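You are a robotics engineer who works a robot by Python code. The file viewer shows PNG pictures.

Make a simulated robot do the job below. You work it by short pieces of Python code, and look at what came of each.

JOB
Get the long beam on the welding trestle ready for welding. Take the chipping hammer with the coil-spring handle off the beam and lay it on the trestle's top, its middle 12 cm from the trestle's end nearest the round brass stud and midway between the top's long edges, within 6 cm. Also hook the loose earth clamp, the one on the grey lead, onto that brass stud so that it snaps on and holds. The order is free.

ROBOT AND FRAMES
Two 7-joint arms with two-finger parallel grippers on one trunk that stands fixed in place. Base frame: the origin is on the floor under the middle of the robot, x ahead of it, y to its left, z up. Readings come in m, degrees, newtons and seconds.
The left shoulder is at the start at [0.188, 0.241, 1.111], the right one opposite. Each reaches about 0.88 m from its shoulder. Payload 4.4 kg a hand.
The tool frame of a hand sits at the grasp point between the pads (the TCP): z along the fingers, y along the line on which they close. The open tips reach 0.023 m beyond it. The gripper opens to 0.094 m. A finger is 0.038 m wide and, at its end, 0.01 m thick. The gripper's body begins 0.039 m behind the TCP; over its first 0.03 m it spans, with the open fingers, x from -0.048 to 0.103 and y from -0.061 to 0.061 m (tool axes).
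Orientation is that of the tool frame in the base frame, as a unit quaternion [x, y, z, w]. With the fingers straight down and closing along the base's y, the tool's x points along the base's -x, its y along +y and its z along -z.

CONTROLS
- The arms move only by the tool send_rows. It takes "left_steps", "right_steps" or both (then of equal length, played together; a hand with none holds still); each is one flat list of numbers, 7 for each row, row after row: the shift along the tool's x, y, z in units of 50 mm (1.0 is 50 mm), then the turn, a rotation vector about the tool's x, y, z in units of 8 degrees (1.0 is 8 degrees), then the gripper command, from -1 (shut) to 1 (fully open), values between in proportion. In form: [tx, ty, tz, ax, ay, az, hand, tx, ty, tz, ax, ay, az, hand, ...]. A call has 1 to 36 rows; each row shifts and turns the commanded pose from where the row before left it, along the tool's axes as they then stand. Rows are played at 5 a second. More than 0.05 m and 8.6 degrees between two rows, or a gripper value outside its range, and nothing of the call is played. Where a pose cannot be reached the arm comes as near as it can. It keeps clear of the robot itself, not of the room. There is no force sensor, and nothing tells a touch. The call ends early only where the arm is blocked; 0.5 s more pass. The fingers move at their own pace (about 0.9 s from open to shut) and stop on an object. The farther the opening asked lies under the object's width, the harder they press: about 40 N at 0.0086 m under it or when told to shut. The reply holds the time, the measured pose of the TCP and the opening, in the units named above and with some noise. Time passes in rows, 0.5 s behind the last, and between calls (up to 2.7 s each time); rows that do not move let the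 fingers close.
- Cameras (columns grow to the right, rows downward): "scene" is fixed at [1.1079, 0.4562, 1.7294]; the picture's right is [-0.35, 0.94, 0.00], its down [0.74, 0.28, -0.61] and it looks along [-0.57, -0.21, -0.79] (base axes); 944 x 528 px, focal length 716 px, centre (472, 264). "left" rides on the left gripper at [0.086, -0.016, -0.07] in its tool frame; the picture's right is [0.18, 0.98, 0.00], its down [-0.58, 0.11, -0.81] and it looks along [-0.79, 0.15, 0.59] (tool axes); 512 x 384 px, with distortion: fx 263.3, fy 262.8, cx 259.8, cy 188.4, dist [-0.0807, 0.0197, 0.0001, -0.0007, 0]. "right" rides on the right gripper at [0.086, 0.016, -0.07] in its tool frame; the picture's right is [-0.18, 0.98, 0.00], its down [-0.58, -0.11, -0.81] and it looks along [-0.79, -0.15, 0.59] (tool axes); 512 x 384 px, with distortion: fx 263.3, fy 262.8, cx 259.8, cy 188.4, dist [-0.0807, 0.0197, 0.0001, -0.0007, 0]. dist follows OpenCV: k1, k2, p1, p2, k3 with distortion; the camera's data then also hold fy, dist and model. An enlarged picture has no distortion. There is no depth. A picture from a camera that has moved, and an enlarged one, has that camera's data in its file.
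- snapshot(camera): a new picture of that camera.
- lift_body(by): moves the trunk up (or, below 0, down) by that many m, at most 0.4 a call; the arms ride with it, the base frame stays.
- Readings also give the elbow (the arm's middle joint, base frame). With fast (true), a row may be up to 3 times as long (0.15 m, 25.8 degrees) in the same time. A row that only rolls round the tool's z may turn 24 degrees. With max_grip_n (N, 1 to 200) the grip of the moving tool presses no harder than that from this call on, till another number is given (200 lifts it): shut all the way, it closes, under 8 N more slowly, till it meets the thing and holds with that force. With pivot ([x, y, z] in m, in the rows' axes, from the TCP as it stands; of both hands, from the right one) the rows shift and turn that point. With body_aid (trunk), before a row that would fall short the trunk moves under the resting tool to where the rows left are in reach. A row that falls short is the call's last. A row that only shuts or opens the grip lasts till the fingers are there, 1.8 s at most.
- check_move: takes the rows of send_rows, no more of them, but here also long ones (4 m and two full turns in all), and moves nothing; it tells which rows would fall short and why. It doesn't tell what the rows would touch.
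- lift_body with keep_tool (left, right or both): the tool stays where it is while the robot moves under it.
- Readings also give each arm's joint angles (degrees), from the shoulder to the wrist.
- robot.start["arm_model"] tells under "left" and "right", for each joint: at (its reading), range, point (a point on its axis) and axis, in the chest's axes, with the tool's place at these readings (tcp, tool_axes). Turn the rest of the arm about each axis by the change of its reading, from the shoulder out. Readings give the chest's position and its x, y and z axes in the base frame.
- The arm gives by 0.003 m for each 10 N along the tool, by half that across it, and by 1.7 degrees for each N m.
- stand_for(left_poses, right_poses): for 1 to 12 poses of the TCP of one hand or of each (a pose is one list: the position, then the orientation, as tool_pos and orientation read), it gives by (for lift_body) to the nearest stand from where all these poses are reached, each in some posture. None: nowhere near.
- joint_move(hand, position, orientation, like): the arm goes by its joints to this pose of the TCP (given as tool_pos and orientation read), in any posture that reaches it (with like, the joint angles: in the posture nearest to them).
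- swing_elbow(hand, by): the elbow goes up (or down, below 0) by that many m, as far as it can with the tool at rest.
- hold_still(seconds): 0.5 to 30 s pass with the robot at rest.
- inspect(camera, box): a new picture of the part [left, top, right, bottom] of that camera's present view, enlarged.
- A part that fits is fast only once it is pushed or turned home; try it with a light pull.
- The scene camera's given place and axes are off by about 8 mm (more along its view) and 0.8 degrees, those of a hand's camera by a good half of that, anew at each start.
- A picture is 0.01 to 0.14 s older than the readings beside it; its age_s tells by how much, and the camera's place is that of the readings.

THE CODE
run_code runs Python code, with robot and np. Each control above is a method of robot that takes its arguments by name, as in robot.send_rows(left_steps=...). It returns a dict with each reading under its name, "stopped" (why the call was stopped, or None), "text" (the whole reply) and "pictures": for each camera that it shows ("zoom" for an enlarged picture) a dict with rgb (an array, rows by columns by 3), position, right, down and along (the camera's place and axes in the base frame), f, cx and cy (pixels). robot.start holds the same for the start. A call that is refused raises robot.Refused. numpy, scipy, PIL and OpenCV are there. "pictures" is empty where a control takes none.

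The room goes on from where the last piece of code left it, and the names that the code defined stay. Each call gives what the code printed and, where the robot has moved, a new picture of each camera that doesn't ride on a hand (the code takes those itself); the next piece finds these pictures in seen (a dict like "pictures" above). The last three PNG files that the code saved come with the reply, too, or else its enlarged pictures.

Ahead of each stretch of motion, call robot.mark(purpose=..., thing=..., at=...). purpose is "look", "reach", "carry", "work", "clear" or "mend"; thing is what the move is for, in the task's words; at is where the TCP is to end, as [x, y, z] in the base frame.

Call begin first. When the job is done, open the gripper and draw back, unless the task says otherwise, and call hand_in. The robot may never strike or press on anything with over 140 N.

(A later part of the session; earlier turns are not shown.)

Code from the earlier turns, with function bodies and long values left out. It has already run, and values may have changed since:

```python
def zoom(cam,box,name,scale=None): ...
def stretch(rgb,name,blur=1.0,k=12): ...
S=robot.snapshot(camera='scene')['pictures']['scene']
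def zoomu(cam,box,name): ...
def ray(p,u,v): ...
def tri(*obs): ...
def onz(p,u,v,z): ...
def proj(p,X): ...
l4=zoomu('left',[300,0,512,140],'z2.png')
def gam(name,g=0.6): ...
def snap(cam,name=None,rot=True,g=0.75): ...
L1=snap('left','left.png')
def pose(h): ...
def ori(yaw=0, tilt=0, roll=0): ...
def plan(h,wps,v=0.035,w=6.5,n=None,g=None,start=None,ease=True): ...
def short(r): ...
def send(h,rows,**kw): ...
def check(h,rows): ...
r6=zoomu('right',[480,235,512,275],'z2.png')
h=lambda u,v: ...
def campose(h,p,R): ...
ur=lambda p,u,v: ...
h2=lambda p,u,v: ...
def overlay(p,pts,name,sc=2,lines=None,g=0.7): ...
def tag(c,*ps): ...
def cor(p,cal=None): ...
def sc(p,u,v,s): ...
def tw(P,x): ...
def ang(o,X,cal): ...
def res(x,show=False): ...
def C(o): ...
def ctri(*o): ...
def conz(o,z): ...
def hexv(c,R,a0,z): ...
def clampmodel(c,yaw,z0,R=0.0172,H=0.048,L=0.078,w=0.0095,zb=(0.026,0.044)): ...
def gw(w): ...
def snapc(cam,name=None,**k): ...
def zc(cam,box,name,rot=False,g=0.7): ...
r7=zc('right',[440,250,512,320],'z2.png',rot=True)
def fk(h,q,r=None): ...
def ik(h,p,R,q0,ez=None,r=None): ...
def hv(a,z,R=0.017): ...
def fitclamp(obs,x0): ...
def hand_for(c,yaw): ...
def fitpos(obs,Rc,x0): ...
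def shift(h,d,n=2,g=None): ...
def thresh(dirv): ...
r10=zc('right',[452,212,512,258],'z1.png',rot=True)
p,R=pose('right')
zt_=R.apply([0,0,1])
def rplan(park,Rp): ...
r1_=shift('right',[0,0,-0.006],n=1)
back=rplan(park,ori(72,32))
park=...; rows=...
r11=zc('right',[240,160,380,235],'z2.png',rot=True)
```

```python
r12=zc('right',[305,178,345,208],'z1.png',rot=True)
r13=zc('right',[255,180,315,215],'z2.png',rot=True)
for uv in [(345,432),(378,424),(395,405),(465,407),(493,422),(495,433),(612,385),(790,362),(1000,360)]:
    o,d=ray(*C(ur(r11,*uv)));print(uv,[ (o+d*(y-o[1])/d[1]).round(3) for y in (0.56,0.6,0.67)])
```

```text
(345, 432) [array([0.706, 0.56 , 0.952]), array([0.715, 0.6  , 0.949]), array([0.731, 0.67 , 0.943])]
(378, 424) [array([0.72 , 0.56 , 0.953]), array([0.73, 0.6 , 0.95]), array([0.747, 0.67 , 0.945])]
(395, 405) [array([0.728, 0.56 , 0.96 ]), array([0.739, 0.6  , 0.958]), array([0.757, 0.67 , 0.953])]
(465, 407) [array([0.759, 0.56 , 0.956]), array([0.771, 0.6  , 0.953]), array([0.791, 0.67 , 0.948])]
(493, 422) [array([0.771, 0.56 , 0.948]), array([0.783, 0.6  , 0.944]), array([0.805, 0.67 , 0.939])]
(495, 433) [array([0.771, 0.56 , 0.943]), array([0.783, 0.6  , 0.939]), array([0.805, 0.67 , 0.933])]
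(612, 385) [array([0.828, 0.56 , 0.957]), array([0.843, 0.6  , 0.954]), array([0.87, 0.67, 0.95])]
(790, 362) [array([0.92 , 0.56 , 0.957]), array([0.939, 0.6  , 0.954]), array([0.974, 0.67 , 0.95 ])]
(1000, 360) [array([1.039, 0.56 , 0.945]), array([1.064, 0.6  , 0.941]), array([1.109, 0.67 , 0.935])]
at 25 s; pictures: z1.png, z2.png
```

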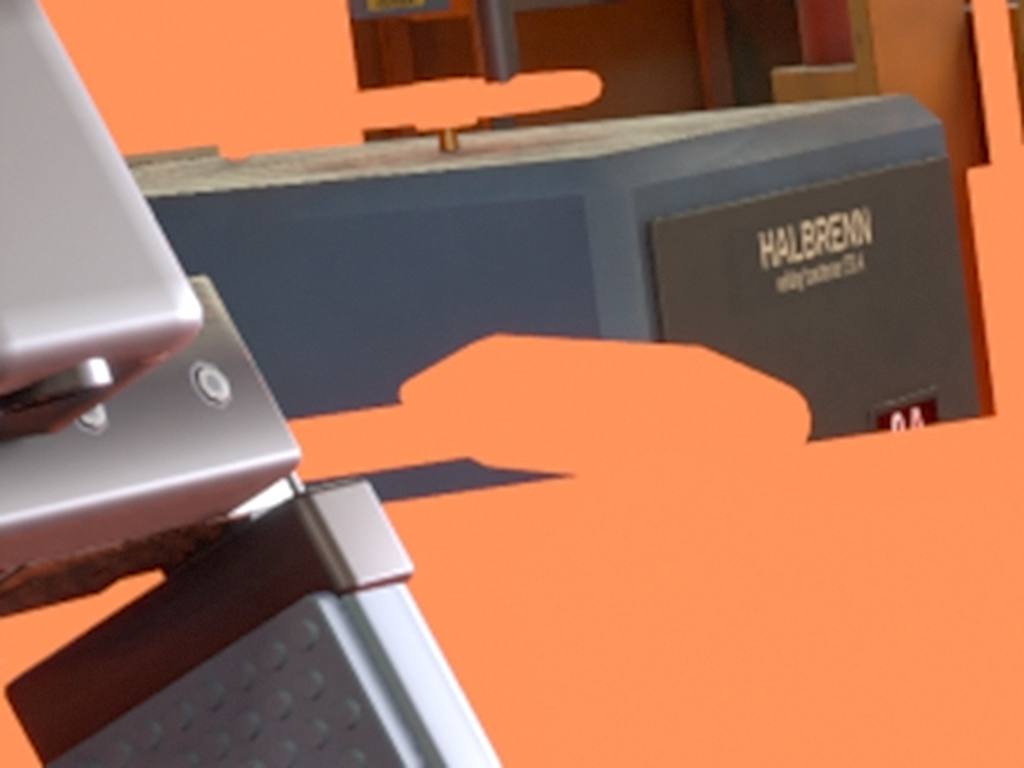

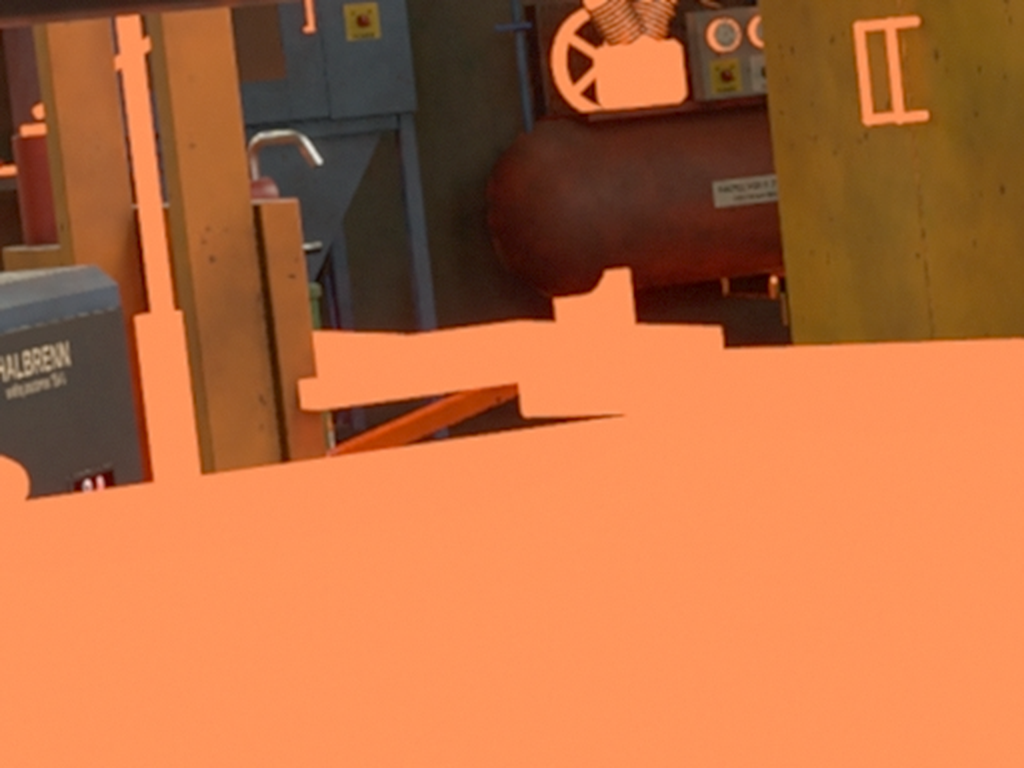

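```python
z10=zc('scene',[700,280,830,410],'z1.png')
z11=zc('scene',[700,150,830,300],'z2.png')
def omask(p):
    a=p['rgb'].astype(int);return (a[...,0]>215)&(a[...,1]>60)&(a[...,1]<150)&(a[...,2]<100)
def edgepts(p,rows,fromright=True):
    m=omask(p);out=[]
    for v in rows:
        xs=np.where(m[v])[0]
        if len(xs)>20:
            runs=np.split(xs,np.where(np.diff(xs)>1)[0]+1);rr=max(runs,key=len);out.append((rr[-1]+.5,v))
    return out
for nm,p_,rows_ in [('S',S,range(150,400,12)),('l4',l4,range(0,335,20)),('L1',L1,range(45,165,10))]:
    print(nm)
    for uv in edgepts(p_,rows_): print(uv,conz((p_,*uv),0.929).round(4))
print('box top',[conz((S,*uv),0.981) for uv in [(754,364),(803,377),(767,152),(807,160)]])
```

```text
S
(np.float64(806.5), 150) [0.1371 0.6724 0.929 ]
(np.float64(760.5), 162) [0.1893 0.6063 0.929 ]
(np.float64(755.5), 174) [0.2188 0.6019 0.929 ]
(np.float64(754.5), 186) [0.2454 0.6033 0.929 ]
(np.float64(753.5), 198) [0.2713 0.6046 0.929 ]
(np.float64(752.5), 210) [0.2965 0.606  0.929 ]
(np.float64(751.5), 222) [0.321  0.6073 0.929 ]
(np.float64(750.5), 234) [0.3448 0.6085 0.929 ]
(np.float64(749.5), 246) [0.368  0.6098 0.929 ]
(np.float64(748.5), 258) [0.3907 0.611  0.929 ]
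(np.float64(747.5), 270) [0.4127 0.6122 0.929 ]
(np.float64(746.5), 282) [0.4342 0.6133 0.929 ]
(np.float64(745.5), 294) [0.4552 0.6144 0.929 ]
(np.float64(745.5), 306) [0.4752 0.6168 0.929 ]
(np.float64(744.5), 318) [0.4952 0.6178 0.929 ]
(np.float64(743.5), 330) [0.5146 0.6188 0.929 ]
(np.float64(742.5), 342) [0.5337 0.6198 0.929 ]
(np.float64(741.5), 354) [0.5523 0.6208 0.929 ]
(np.float64(740.5), 366) [0.5704 0.6217 0.929 ]
(np.float64(740.5), 378) [0.5877 0.6239 0.929 ]
(np.float64(761.5), 390) [0.5959 0.6503 0.929 ]
l4
(np.float64(427.5), 0) [0.3798 0.6144 0.929 ]
(np.float64(414.5), 20) [0.387 0.615 0.929]
(np.float64(400.5), 40) [0.3945 0.6153 0.929 ]
(np.float64(386.5), 60) [0.4024 0.6155 0.929 ]
(np.float64(373.5), 80) [0.4107 0.6162 0.929 ]
(np.float64(359.5), 100) [0.4194 0.6165 0.929 ]
(np.float64(345.5), 120) [0.4286 0.6168 0.929 ]
(np.float64(332.5), 140) [0.4382 0.6177 0.929 ]
(np.float64(318.5), 160) [0.4484 0.618  0.929 ]
(np.float64(304.5), 180) [0.4591 0.6184 0.929 ]
(np.float64(292.5), 200) [0.4703 0.6199 0.929 ]
(np.float64(278.5), 220) [0.4824 0.6203 0.929 ]
(np.float64(264.5), 240) [0.4952 0.6208 0.929 ]
(np.float64(251.5), 260) [0.5087 0.6219 0.929 ]
(np.float64(237.5), 280) [0.5232 0.6224 0.929 ]
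(np.float64(223.5), 300) [0.5387 0.623  0.929 ]
(np.float64(209.5), 320) [0.5553 0.6236 0.929 ]
L1
(np.float64(508.5), 45) [0.3972 0.6165 0.929 ]
(np.float64(499.5), 55) [0.4065 0.6166 0.929 ]
(np.float64(491.5), 65) [0.4163 0.6175 0.929 ]
(np.float64(482.5), 75) [0.427  0.6175 0.929 ]
(np.float64(474.5), 85) [0.4381 0.6185 0.929 ]
(np.float64(465.5), 95) [0.4503 0.6185 0.929 ]
(np.float64(457.5), 105) [0.463  0.6195 0.929 ]
(np.float64(449.5), 115) [0.4767 0.6207 0.929 ]
(np.float64(440.5), 125) [0.4916 0.6208 0.929 ]
(np.float64(367.5), 135) [0.5242 0.5436 0.929 ]
(np.float64(360.5), 145) [0.5414 0.5433 0.929 ]
(np.float64(353.5), 155) [0.56   0.5429 0.929 ]
box top [array([0.5972, 0.6256, 0.981 ]), array([0.5956, 0.6814, 0.981 ]), array([0.2243, 0.6033, 0.981 ]), array([0.2219, 0.6605, 0.981 ])]
at 25 s; pictures: z1.png, z2.png
```

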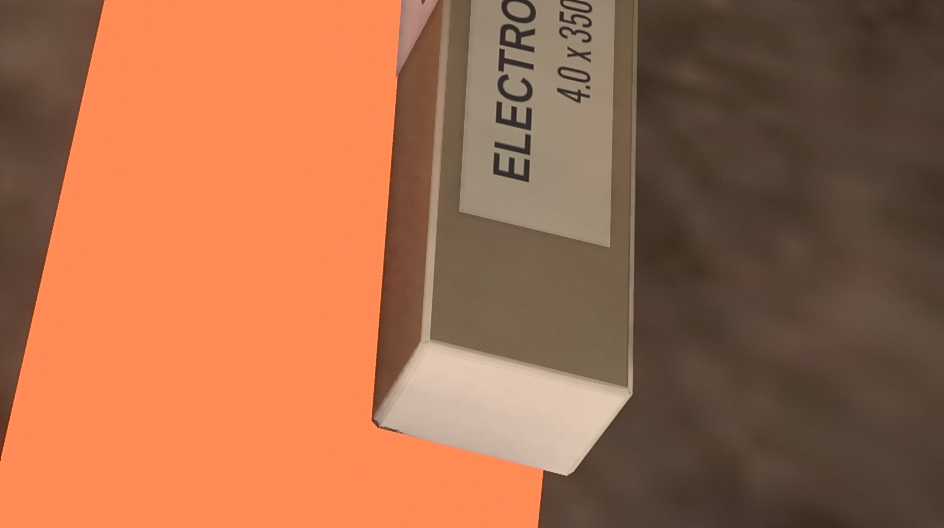

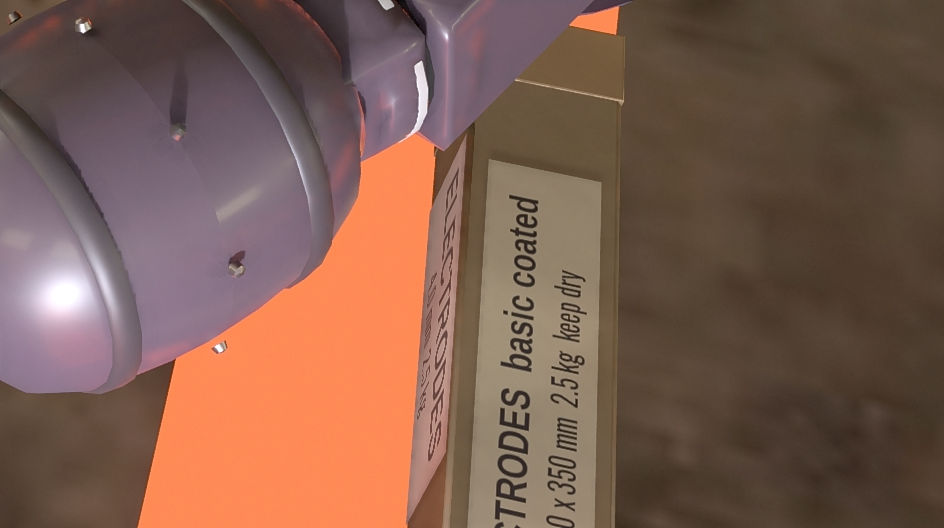

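```python
z12=zc('scene',[100,310,480,528],'z1.png')
r14=zc('right',[90,40,300,170],'z2.png')
l21=zc('left',[120,110,260,215],'z3.png')
def yz(p_,uv,rot):
    o,d=ray(*C((ur if rot else h2)(p_,*uv)));return o,d
for nm,p_,rot,pts in [('r6 top',r6,0,[(908,447),(1023,428)]),('r6 bot',r6,0,[(860,348),(1023,320)]),('r7 top',r7,1,[(0,233),(296,240)]),('r7 bot',r7,1,[(0,310),(330,313)]),('r10 top',r10,1,[(0,265),(712,224)]),('r10 bot',r10,1,[(0,379),(668,333)]),('r10 beam',r10,1,[(0,507),(820,441)]),('r12 top',r12,1,[(290,417),(398,404)]),('r12 bot',r12,1,[(310,478),(470,458)]),('r12 beam',r12,1,[(385,502),(990,415)])]:
    for uv in pts:
        o,d=yz(p_,uv,rot);print(nm,[ (o+d*(y-o[1])/d[1]).round(4) for y in (0.54,0.6,0.67)])
```

```text
r6 top [array([0.6992, 0.54  , 0.9549]), array([0.721 , 0.6   , 0.9478]), array([0.7464, 0.67  , 0.9394])]
r6 top [array([0.6925, 0.54  , 0.9548]), array([0.7134, 0.6   , 0.9476]), array([0.7379, 0.67  , 0.9393])]
r6 bot [array([0.6992, 0.54  , 0.9477]), array([0.721 , 0.6   , 0.9396]), array([0.7464, 0.67  , 0.9302])]
r6 bot [array([0.6896, 0.54  , 0.9476]), array([0.7102, 0.6   , 0.9396]), array([0.7343, 0.67  , 0.9302])]
r7 top [array([0.6847, 0.54  , 0.9407]), array([0.6837, 0.6   , 0.9475]), array([0.6825, 0.67  , 0.9554])]
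r7 top [array([0.7076, 0.54  , 0.9407]), array([0.71  , 0.6   , 0.9475]), array([0.7128, 0.67  , 0.9554])]
r7 bot [array([0.6826, 0.54  , 0.9333]), array([0.6813, 0.6   , 0.9389]), array([0.6798, 0.67  , 0.9456])]
r7 bot [array([0.7085, 0.54  , 0.9333]), array([0.711, 0.6  , 0.939]), array([0.7139, 0.67  , 0.9456])]
r10 top [array([0.6755, 0.54  , 0.9477]), array([0.6682, 0.6   , 0.9486]), array([0.6596, 0.67  , 0.9495])]
r10 top [array([0.709 , 0.54  , 0.9478]), array([0.7077, 0.6   , 0.9487]), array([0.7062, 0.67  , 0.9497])]
r10 bot [array([0.674 , 0.54  , 0.9411]), array([0.6663, 0.6   , 0.9408]), array([0.6575, 0.67  , 0.9404])]
r10 bot [array([0.7053, 0.54  , 0.9412]), array([0.7033, 0.6   , 0.9408]), array([0.701 , 0.67  , 0.9404])]
r10 beam [array([0.6722, 0.54  , 0.9336]), array([0.6643, 0.6   , 0.9319]), array([0.655, 0.67 , 0.93 ])]
r10 beam [array([0.7115, 0.54  , 0.9336]), array([0.7107, 0.6   , 0.9319]), array([0.7097, 0.67  , 0.9299])]
r12 top [array([0.7014, 0.54  , 0.9554]), array([0.7154, 0.6   , 0.951 ]), array([0.7317, 0.67  , 0.9459])]
r12 top [array([0.7143, 0.54  , 0.9553]), array([0.7293, 0.6   , 0.9509]), array([0.7467, 0.67  , 0.9458])]
r12 bot [array([0.7029, 0.54  , 0.9479]), array([0.7169, 0.6   , 0.943 ]), array([0.7333, 0.67  , 0.9372])]
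r12 bot [array([0.7221, 0.54  , 0.9477]), array([0.7376, 0.6   , 0.9428]), array([0.7557, 0.67  , 0.937 ])]
r12 beam [array([0.7113, 0.54  , 0.9438]), array([0.726 , 0.6   , 0.9386]), array([0.7432, 0.67  , 0.9325])]
r12 beam [array([0.7875, 0.54  , 0.9444]), array([0.808 , 0.6   , 0.9391]), array([0.8318, 0.67  , 0.9331])]
at 25 s; pictures: z1.png, z2.png, z3.png
```

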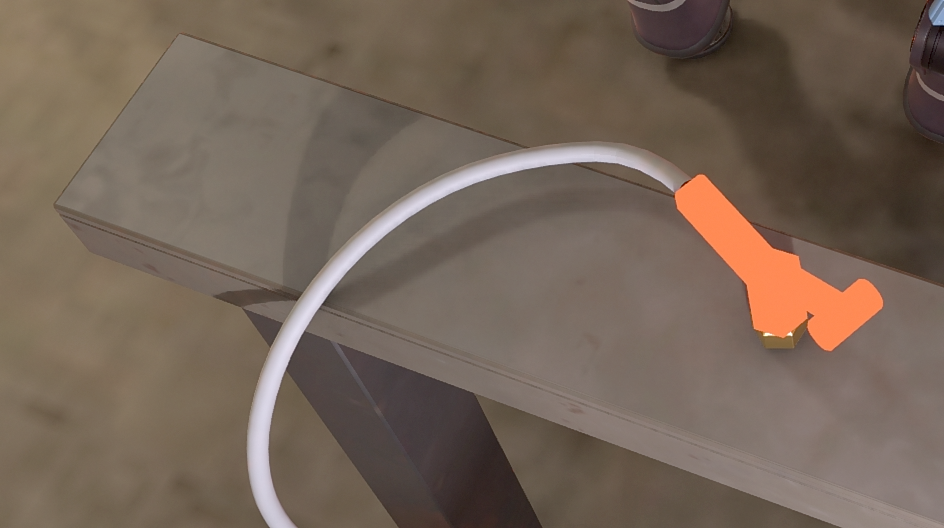

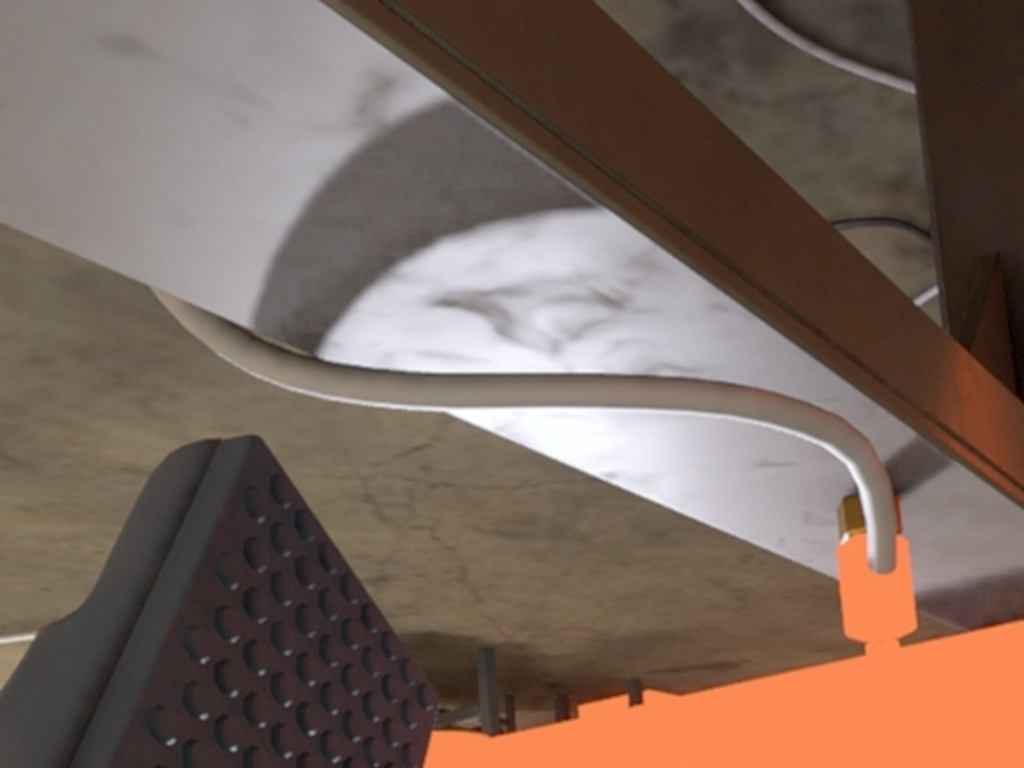

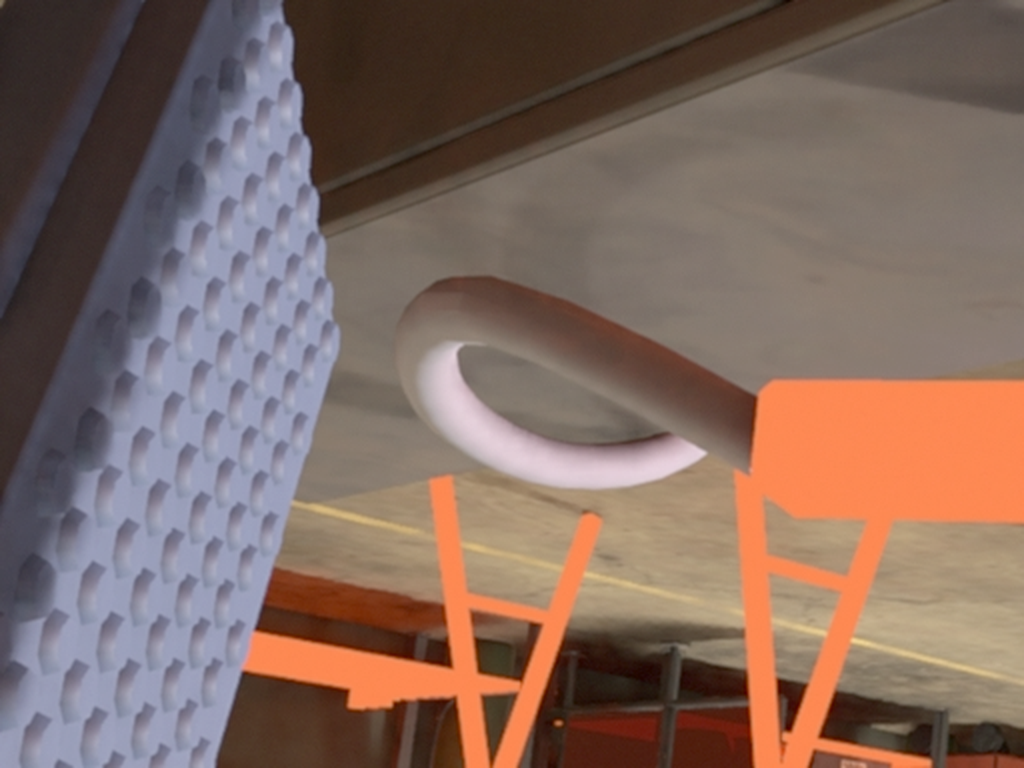

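```python
sc_pts=np.array([(680,185),(650,165),(605,151),(550,155),(490,170),(440,188),(390,218),(350,254),(315,296),(285,345)],float)
rr=np.array([(882,565),(876,490),(850,440),(800,415),(720,395),(600,390),(450,392),(340,385),(270,365),(210,330),(165,295)],float)
from scipy.interpolate import interp1d
rf=interp1d(np.arange(len(rr)),rr,axis=0,kind='cubic')(np.linspace(0,len(rr)-1,400))
LEAD=[]
for i,uv in enumerate(sc_pts):
    best=min((ctri((z12,*uv),h2(r14,*w)) for w in rf),key=lambda t:t[1][0]+ (0.1 if not 0.79<t[0][2]<0.875 else 0))
    LEAD.append(best[0]);print(best)
print('trestle corners',[conz((z12,*uv),0.810) for uv in [(181,34),(55,205)]],'edges',[conz((z12,*uv),0.810) for uv in [(520,146),(943,287),(300,293),(600,402),(900,513)]])
for wp in [([0.58,0.43,1.01],ori(40,28)),([0.56,0.44,1.0],ori(45,30)),([0.52,0.45,1.0],ori(25,30)),([0.55,0.42,0.99],ori(50,45))]:
    print(wp[0]);check('left',plan('left',[wp]))
    c_=campose('left',*wp);print(c_['position'],proj(c_,[[0.47,0.57,0.96],[0.6,0.59,0.96],[0.75,0.61,0.95]]).round())
```

```text
(array([0.7198, 0.1766, 0.8572]), [0.0, 0.0])
(array([0.7091, 0.1516, 0.8461]), [0.0, 0.0])
(array([0.7057, 0.1201, 0.8374]), [0.0001, 0.0001])
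(array([0.7172, 0.0901, 0.8341]), [0.0002, 0.0002])
(array([0.7374, 0.0612, 0.833 ]), [0.0002, 0.0002])
(array([0.7575, 0.0405, 0.834 ]), [0.0002, 0.0002])
(array([0.7833, 0.0226, 0.833 ]), [0.0003, 0.0003])
(array([0.8091, 0.0106, 0.8288]), [0.0, 0.0])
(array([0.8353, 0.0012, 0.8203]), [0.0001, 0.0001])
(array([ 0.8613, -0.007 ,  0.8039]), [0.0001, 0.0001])
trestle corners [array([ 0.7079, -0.1768,  0.81  ]), array([ 0.8339, -0.1777,  0.81  ])] edges [array([0.7074, 0.0604, 0.81  ]), array([0.7076, 0.3283, 0.81  ]), array([ 0.8334, -0.0129,  0.81  ]), array([0.8335, 0.1749, 0.81  ]), array([0.8345, 0.3486, 0.81  ])]
[0.58, 0.43, 1.01]
16 rows: every row is in reach
[0.5069 0.3478 1.0314] [[545. 135.]
 [356. 162.]
 [255. 169.]]
[0.56, 0.44, 1.0]
17 rows: every row is in reach
[0.4939 0.3513 1.0176] [[485. 152.]
 [319. 166.]
 [224. 167.]]
[0.52, 0.45, 1.0]
14 rows: every row is in reach
[0.4275 0.3892 1.0176] [[488. 137.]
 [334. 168.]
 [265. 175.]]
[0.55, 0.42, 0.99]
18 rows: left hand would fall short: row 10, 11, 12, 14, 16 (row 10: joint 2, 4 at its end (1 is at the shoulder); short by 0.004 m and 3.0 degrees; another posture of the arm reaches the last pose; with body_aid the robot looks for a place from which the rows are in reach)
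[0.4914 0.3252 0.9787] [[456. 153.]
 [309. 139.]
 [216. 124.]]
at 25 s; pictures: scene
```

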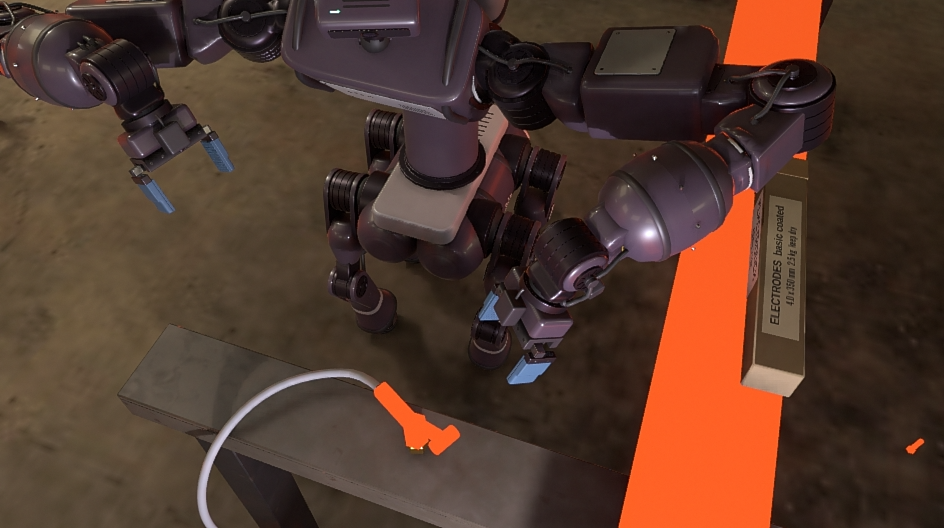

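```python
wp=([0.565,0.44,1.0],ori(42,30))
rows=plan('left',[wp],w=7.0)
if 'every row' in check('left',rows):
    robot.mark(purpose='reach',thing='chipping hammer',at=wp[0])
    send('left',rows)
L3=snapc('left','left.png')
l22=zc('left',[200,120,370,230],'z1.png',rot=True)
l23=zc('left',[370,90,512,220],'z2.png',rot=True)
```

```text
16 rows: every row is in reach
{'stopped': None, 'clock': 28.4}
left_tool_pos: [0.564, 0.4411, 1.0023]
left_orientation: [-0.348, 0.901, 0.094, 0.242]
left_gripper_width: 0.0943
left_joint angles: [107.8, 131.4, -56.2, 139.0, 84.8, -78.9, 85.9]
left_elbow: [0.2214, 0.5787, 1.1745]
right_tool_pos: [0.5651, -0.1698, 0.9923]
right_orientation: [-0.555, 0.791, 0.149, 0.211]
right_gripper_width: 0.0936
right_joint angles: [93.1, 89.4, -23.8, 139.9, -75.0, 74.8, -172.4]
right_elbow: [0.4372, -0.5621, 1.039]
left joints allow a turn about the tool's z of: [250.0, -80.0]
trunk travel left (down, up): [-0.044, 0.345]
chest position: [0.2067, -0.0006, 1.0335]
at 28 s; pictures: scene, left.png, z1.png, z2.png
```

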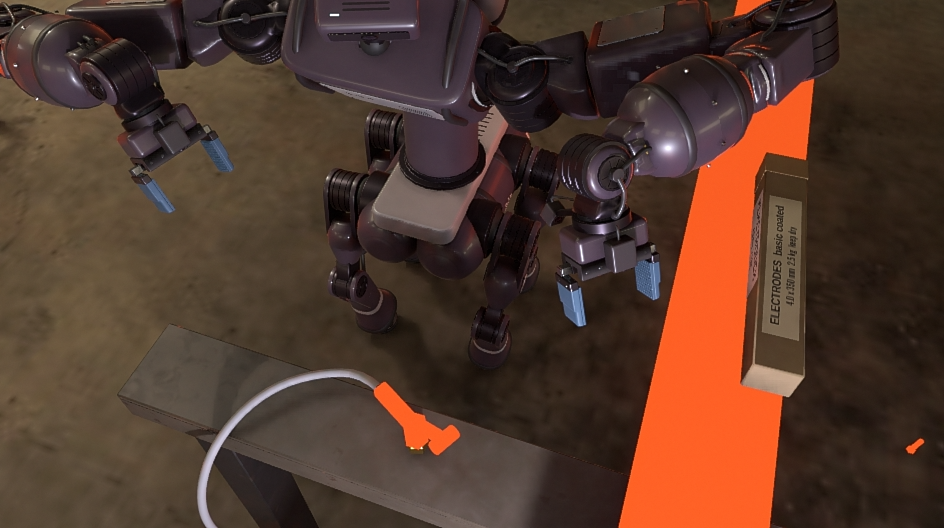

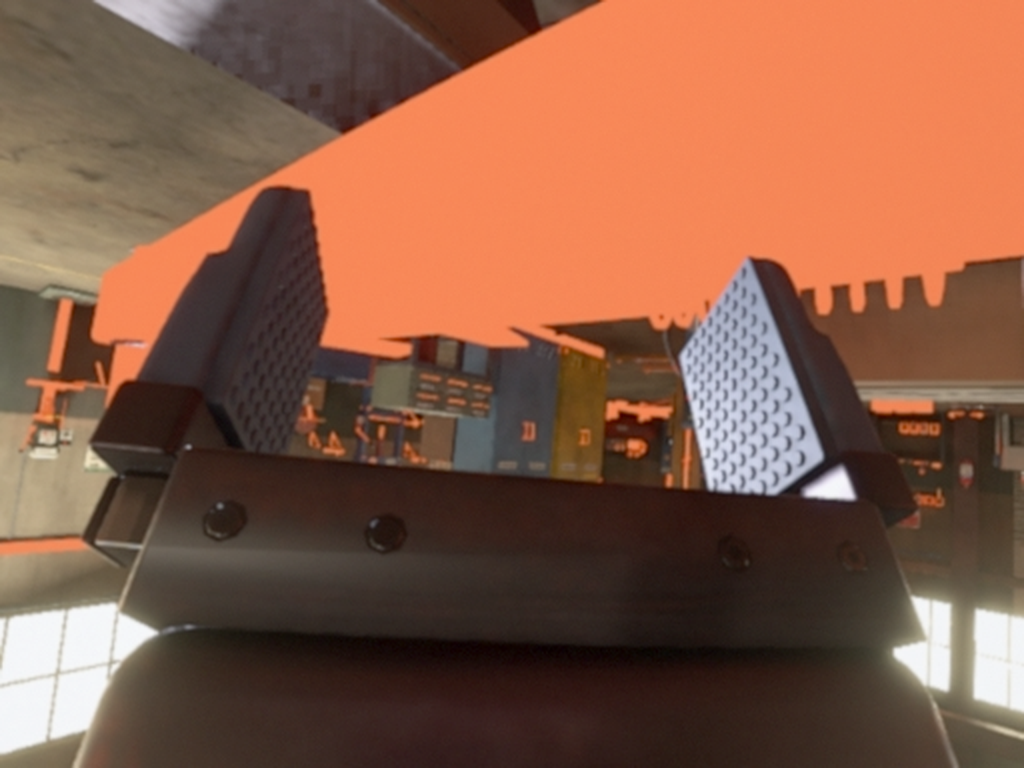

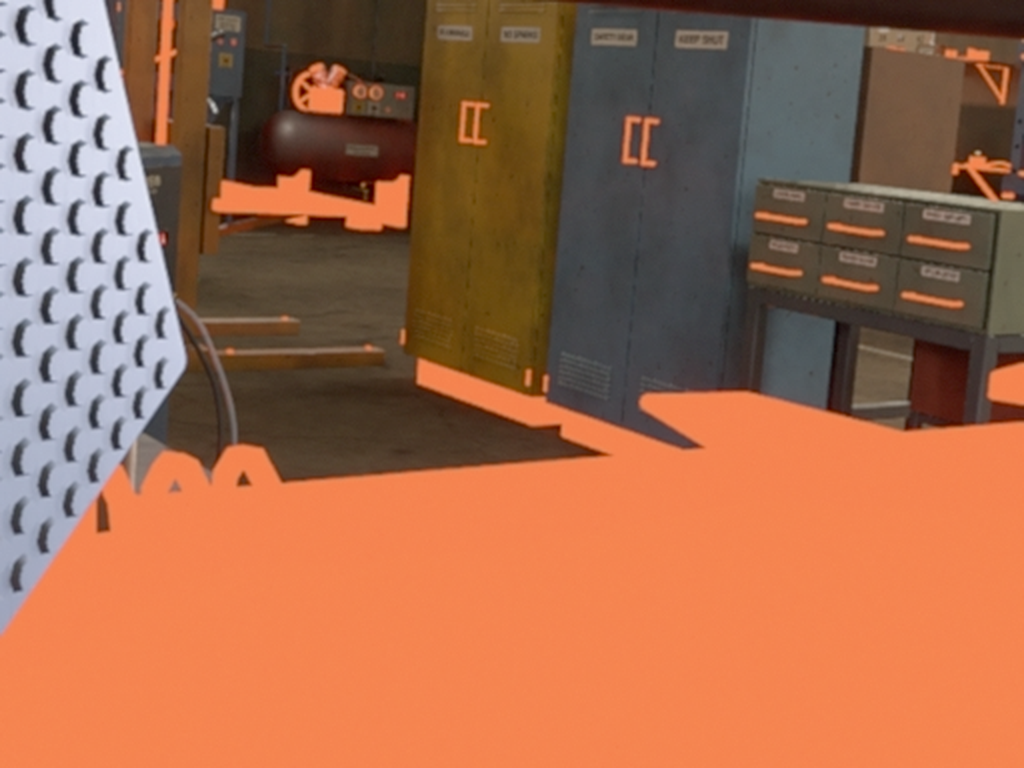

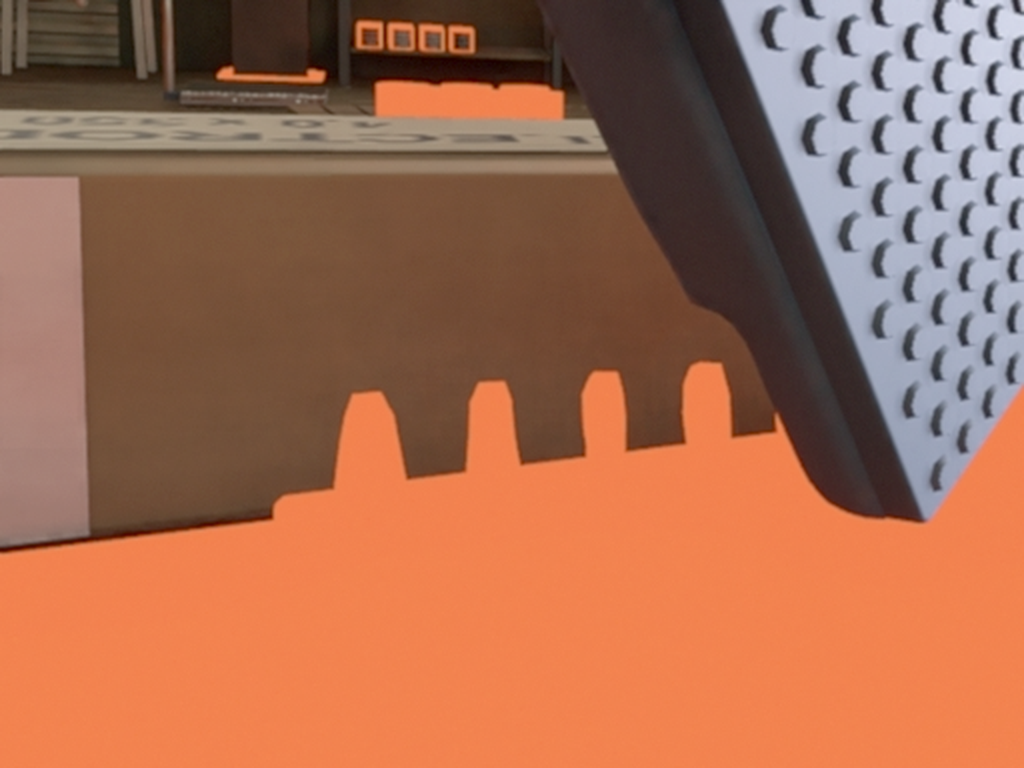

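```python
r15=zc('right',[300,168,372,212],'z1.png',rot=True)
print('shaft top against the box')
for uv in [(283,495),(333,488),(440,475),(550,462),(655,447),(755,434)]:
    print(conz(ur(l23,*uv),0.9482).round(4))
print('coil tops')
for p_,uv in [(l23,(368,392)),(l23,(491,381)),(l23,(603,371)),(l23,(707,362)),(l22,(175,452)),(l22,(245,446))]:
    print(conz(ur(p_,*uv),0.958).round(4))
print('head')
for uv in [(640,400),(650,393),(755,391),(905,430),(705,447)]:
    print(uv,conz(ur(l22,*uv),0.948).round(4),conz(ur(l22,*uv),0.957).round(4))
print('beam far edge',conz(ur(l22,300,480),0.93),conz(ur(l22,1000,422),0.93),'box',conz(ur(l23,100,535),0.93))
```

```text
shaft top against the box
[0.486  0.5752 0.9482]
[0.4905 0.5759 0.9482]
[0.5007 0.5767 0.9482]
[0.512  0.5775 0.9482]
[0.524  0.5794 0.9482]
[0.5363 0.5808 0.9482]
coil tops
[0.4937 0.5825 0.958 ]
[0.5061 0.5836 0.958 ]
[0.5184 0.5847 0.958 ]
[0.5309 0.5857 0.958 ]
[0.5924 0.5924 0.958 ]
[0.6047 0.5934 0.958 ]
head
(640, 400) [0.7365 0.6537 0.948 ] [0.7055 0.6155 0.957 ]
(650, 393) [0.7454 0.6609 0.948 ] [0.7132 0.6218 0.957 ]
(755, 391) [0.7783 0.657  0.948 ] [0.742  0.6183 0.957 ]
(905, 430) [0.7823 0.6066 0.948 ] [0.7454 0.5744 0.957 ]
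(705, 447) [0.717  0.6059 0.948 ] [0.6885 0.5738 0.957 ]
beam far edge [0.6537 0.6698 0.93  ] [0.9025 0.6715 0.93  ] box [0.4655 0.623  0.93  ]
at 28 s; pictures: z1.png
```

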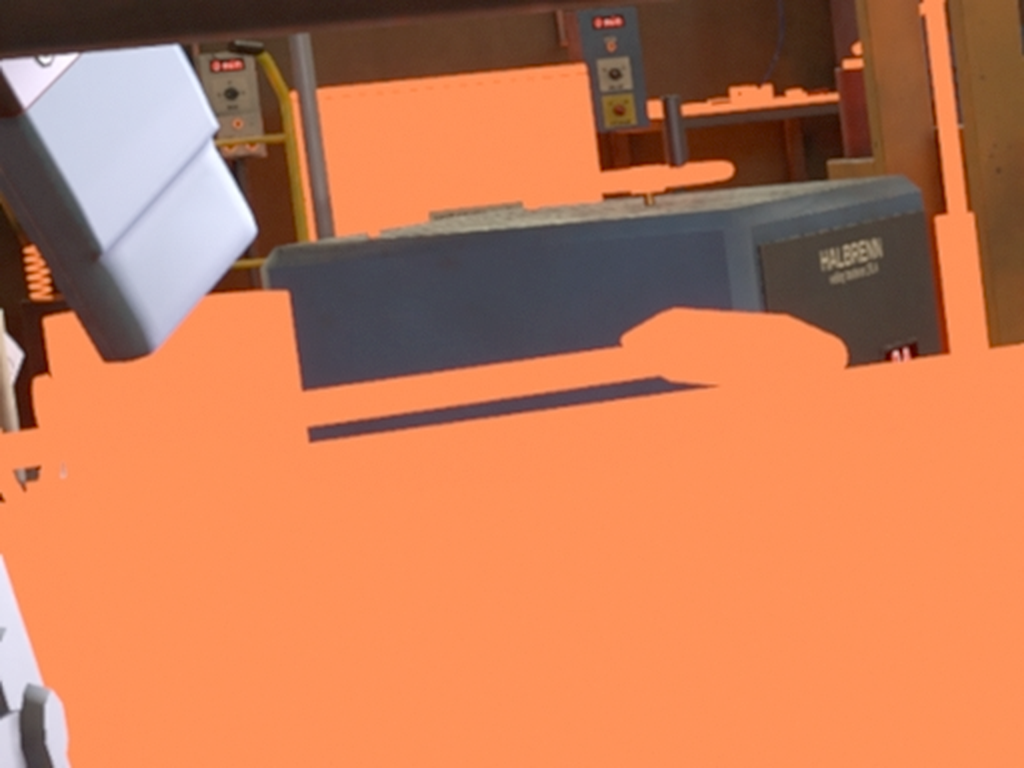

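```python
GH=np.array([0.660,0.5965,0.9555]);Rh=ori(7,0)
psi=118;uu=np.array([np.cos(np.radians(psi)),np.sin(np.radians(psi)),0])
Hc=np.array([0.808,-0.157,0]);PL=Hc+0.0977*uu+[0,0,0.9555-0.930+0.810];Rp=ori(psi-180,0);print(PL)
app=[(np.array([0.625,0.545,1.022]),ori(20,10)),(GH+[-0.003,-0.004,0.042],Rh),(GH,Rh)]
rows=plan('left',app,v=0.028,g=gw(0.052))
car=[(GH+[0,0,0.06],Rh),(np.array([0.665,0.45,1.06]),ori(-10,0)),(np.array([0.69,0.15,1.04]),ori(-48,0)),(PL+[-0.005,0.015,0.08],Rp),(PL,Rp)]
full=plan('left',app+car,v=0.045,w=8,ease=False);print(len(full)//7)
check('left',full)
if 'every row' in check('left',rows):
    robot.mark(purpose='reach',thing='chipping hammer',at=list(GH))
    send('left',rows)
L4=snapc('left','left.png')
r16=zc('right',[300,168,372,222],'z1.png',rot=True)
```

```text
[ 0.7621 -0.0707  0.8355]
26
26 rows: every row is in reach
10 rows: every row is in reach
{'stopped': None, 'clock': 30.7}
left_tool_pos: [0.6603, 0.5945, 0.9522]
left_orientation: [-0.06, 0.998, -0.003, -0.001]
left_gripper_width: 0.0525
left_joint angles: [101.6, 115.7, -63.1, 91.1, 107.2, -86.0, 11.2]
left_elbow: [0.3135, 0.5894, 1.1301]
right_tool_pos: [0.5653, -0.1696, 0.9924]
right_orientation: [-0.555, 0.791, 0.149, 0.211]
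right_gripper_width: 0.0936
right_joint angles: [93.2, 89.4, -23.8, 139.9, -75.0, 74.8, -172.4]
right_elbow: [0.4372, -0.5621, 1.039]
left joints allow a turn about the tool's z of: [180.0, -160.0]
trunk travel left (down, up): [-0.044, 0.345]
chest position: [0.2068, -0.0003, 1.0334]
at 31 s; pictures: scene, left.png, z1.png
```

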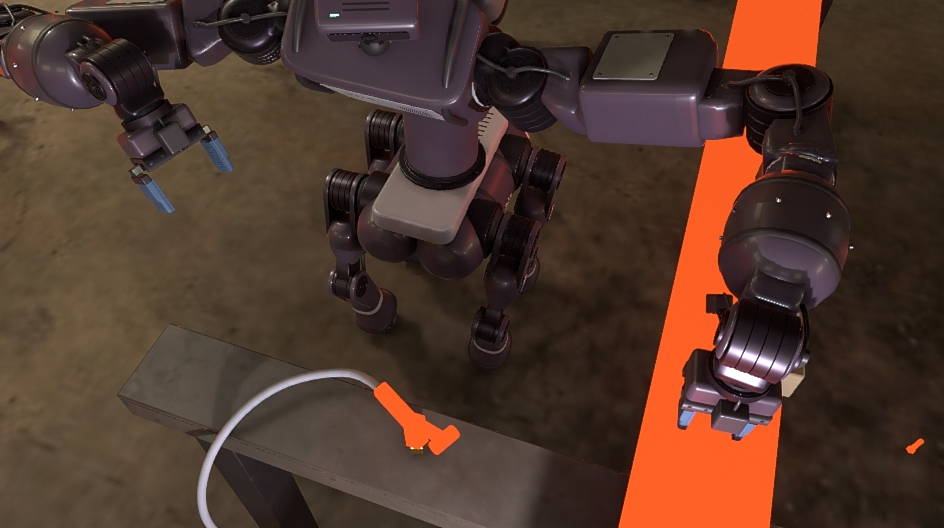

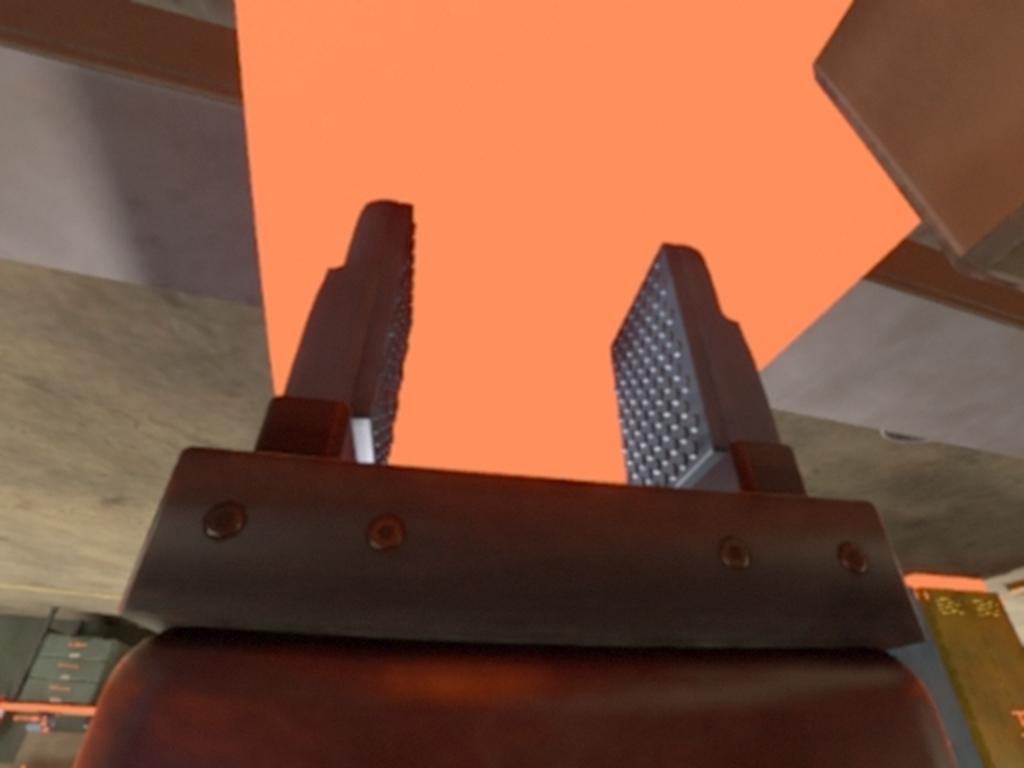

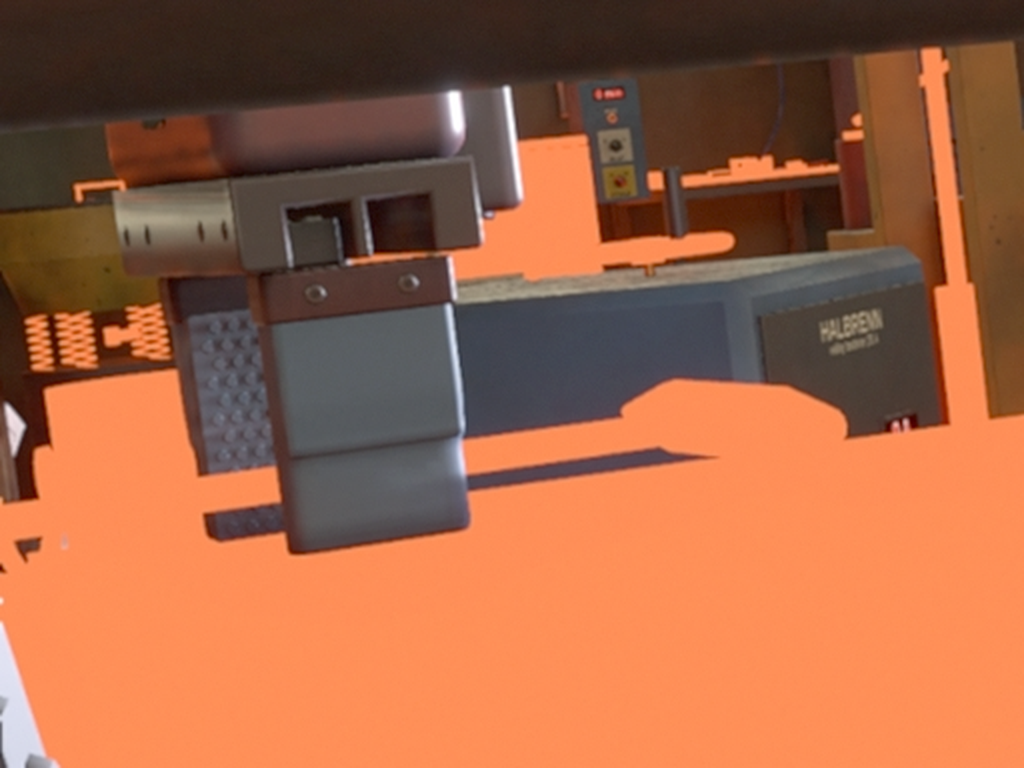

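```python
robot.mark(purpose='reach',thing='chipping hammer',at=list(GH))
r=send('left',shift('left',[0,0.002,0.003],n=1)+[0,0,0,0,0,0,-1.0])
G2=pose('left')
if 0.003<r['left_gripper_width']<0.014:
    tgt=G2[0]+[0,-0.006,0.055]
    robot.mark(purpose='carry',thing='chipping hammer',at=list(tgt))
    send('left',plan('left',[(G2[0]+[0,0,0.02],G2[1]),(tgt,G2[1])],n=4))
r17=zc('right',[300,172,372,226],'z1.png',rot=True)
L5=snapc('left','left.png')
```

```text
{'stopped': None, 'clock': 32.0}
left_tool_pos: [0.6592, 0.5964, 0.9567]
left_orientation: [-0.06, 0.998, -0.003, -0.001]
left_gripper_width: 0.0072
left_joint angles: [101.7, 115.8, -62.9, 90.8, 107.2, -86.4, 10.9]
left_elbow: [0.3135, 0.5939, 1.1334]
right_tool_pos: [0.5652, -0.1696, 0.9923]
right_orientation: [-0.555, 0.791, 0.149, 0.211]
right_gripper_width: 0.0936
right_joint angles: [93.1, 89.4, -23.8, 139.9, -75.0, 74.8, -172.4]
right_elbow: [0.4372, -0.5621, 1.039]
left joints allow a turn about the tool's z of: [180.0, -160.0]
trunk travel left (down, up): [-0.044, 0.345]
chest position: [0.2068, -0.0004, 1.0334]
{'stopped': None, 'clock': 33.3}
left_tool_pos: [0.6593, 0.5914, 1.0098]
left_orientation: [-0.06, 0.998, -0.001, 0.004]
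left_gripper_width: 0.0072
left_joint angles: [104.1, 115.6, -57.0, 89.3, 106.7, -94.3, 12.0]
left_elbow: [0.3144, 0.59, 1.1328]
right_tool_pos: [0.5655, -0.1695, 0.9922]
right_orientation: [-0.555, 0.791, 0.149, 0.21]
right_gripper_width: 0.0936
right_joint angles: [93.2, 89.4, -23.8, 139.9, -75.0, 74.8, -172.4]
right_elbow: [0.4372, -0.5621, 1.039]
left joints allow a turn about the tool's z of: [180.0, -160.0]
trunk travel left (down, up): [-0.044, 0.345]
chest position: [0.2071, -0.0003, 1.0333]
at 33 s; pictures: scene, z1.png, left.png
```

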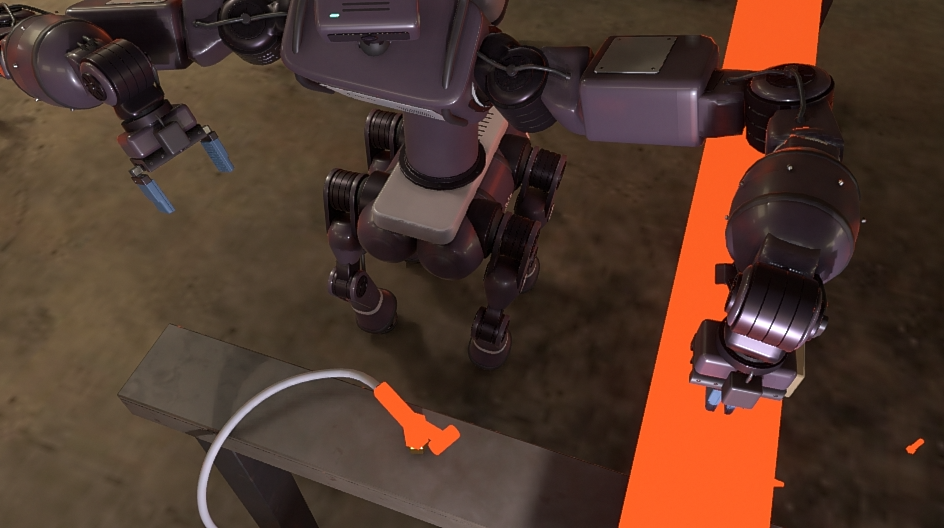

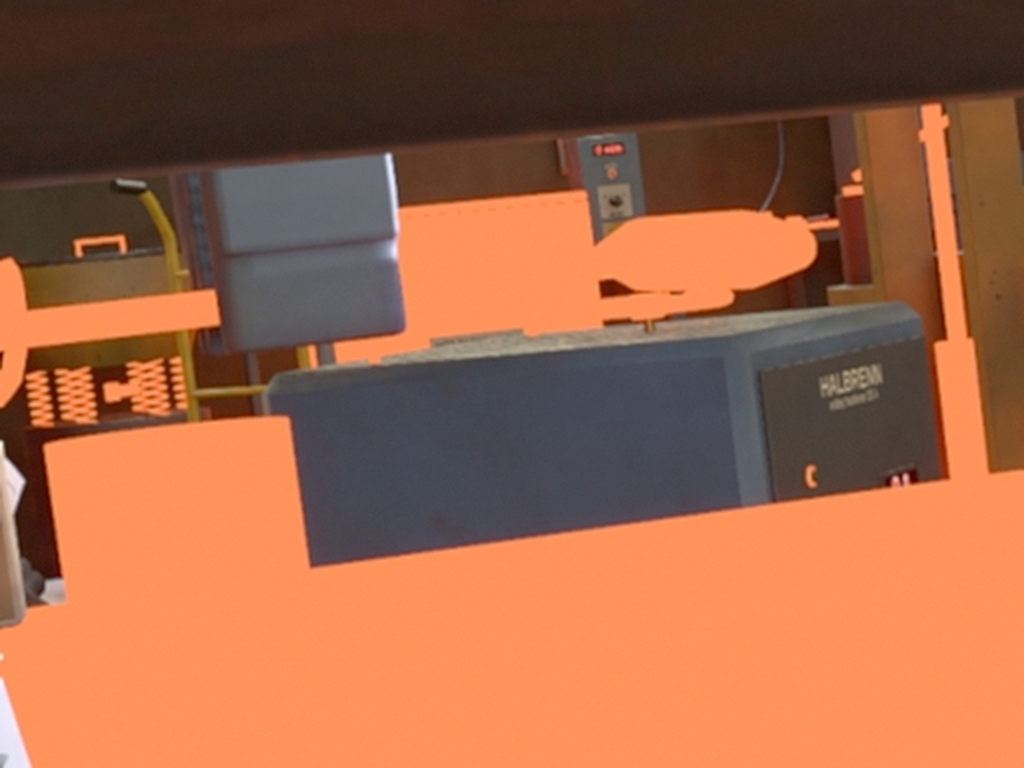

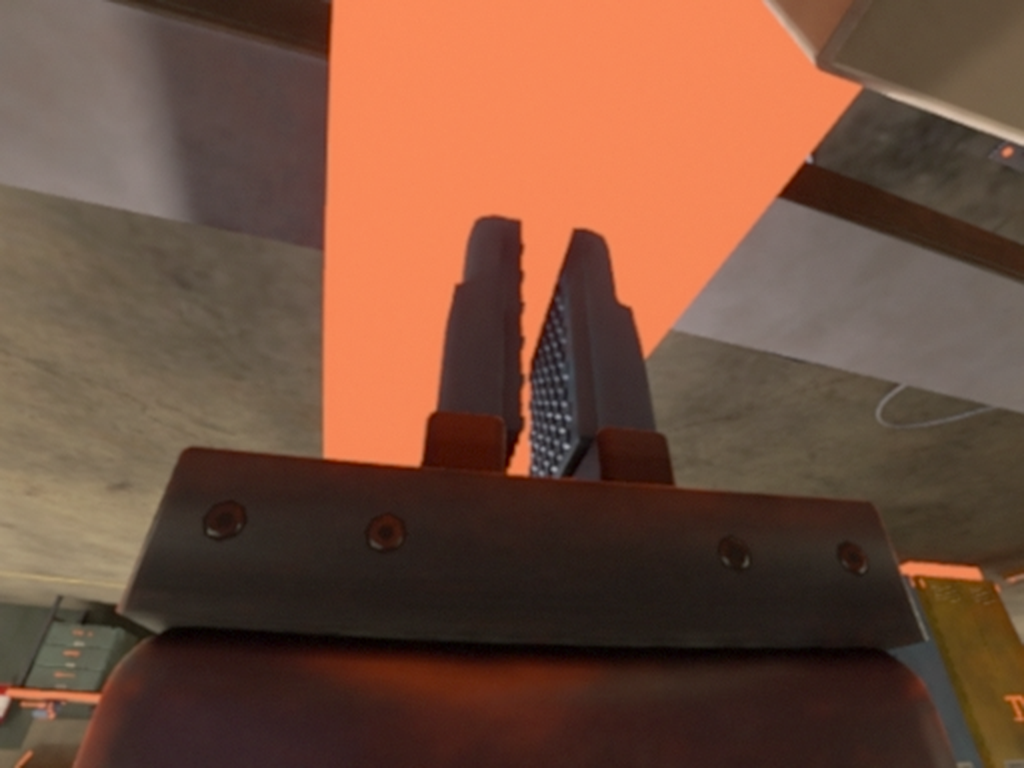

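```python
PL=Hc+0.0977*uu+[0,0,G2[0][2]-0.930+0.810];print(PL)
car=[(np.array([0.665,0.46,1.04]),ori(-8,0)),(np.array([0.70,0.17,1.02]),ori(-45,0)),(PL+[-0.008,0.03,0.10],Rp),(PL+[0,0,0.04],Rp)]
rows=plan('left',car,v=0.04)
if 'every row' in check('left',rows):
    robot.mark(purpose='carry',thing='chipping hammer',at=list(PL))
    send('left',rows)
z13=zc('scene',[80,270,420,500],'z1.png')
R13=snapc('right','right.png');L6=snapc('left','left.png')
```

```text
[ 0.7621 -0.0707  0.8367]
21 rows: every row is in reach
{'stopped': None, 'clock': 38.2}
left_tool_pos: [0.7616, -0.071, 0.876]
left_orientation: [0.517, 0.856, -0.006, -0.005]
left_gripper_width: 0.0072
left_joint angles: [127.9, 35.3, -72.9, 80.1, 88.4, -92.8, 10.6]
left_elbow: [0.6296, 0.2506, 1.02]
right_tool_pos: [0.5654, -0.1696, 0.9923]
right_orientation: [-0.555, 0.791, 0.149, 0.211]
right_gripper_width: 0.0936
right_joint angles: [93.0, 89.3, -23.9, 139.9, -75.1, 74.8, -172.5]
right_elbow: [0.4385, -0.5664, 1.0391]
left joints allow a turn about the tool's z of: [180.0, -160.0]
trunk travel left (down, up): [-0.044, 0.345]
chest position: [0.2067, -0.0003, 1.0338]
at 38 s; pictures: scene, z1.png, right.png, left.png
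```

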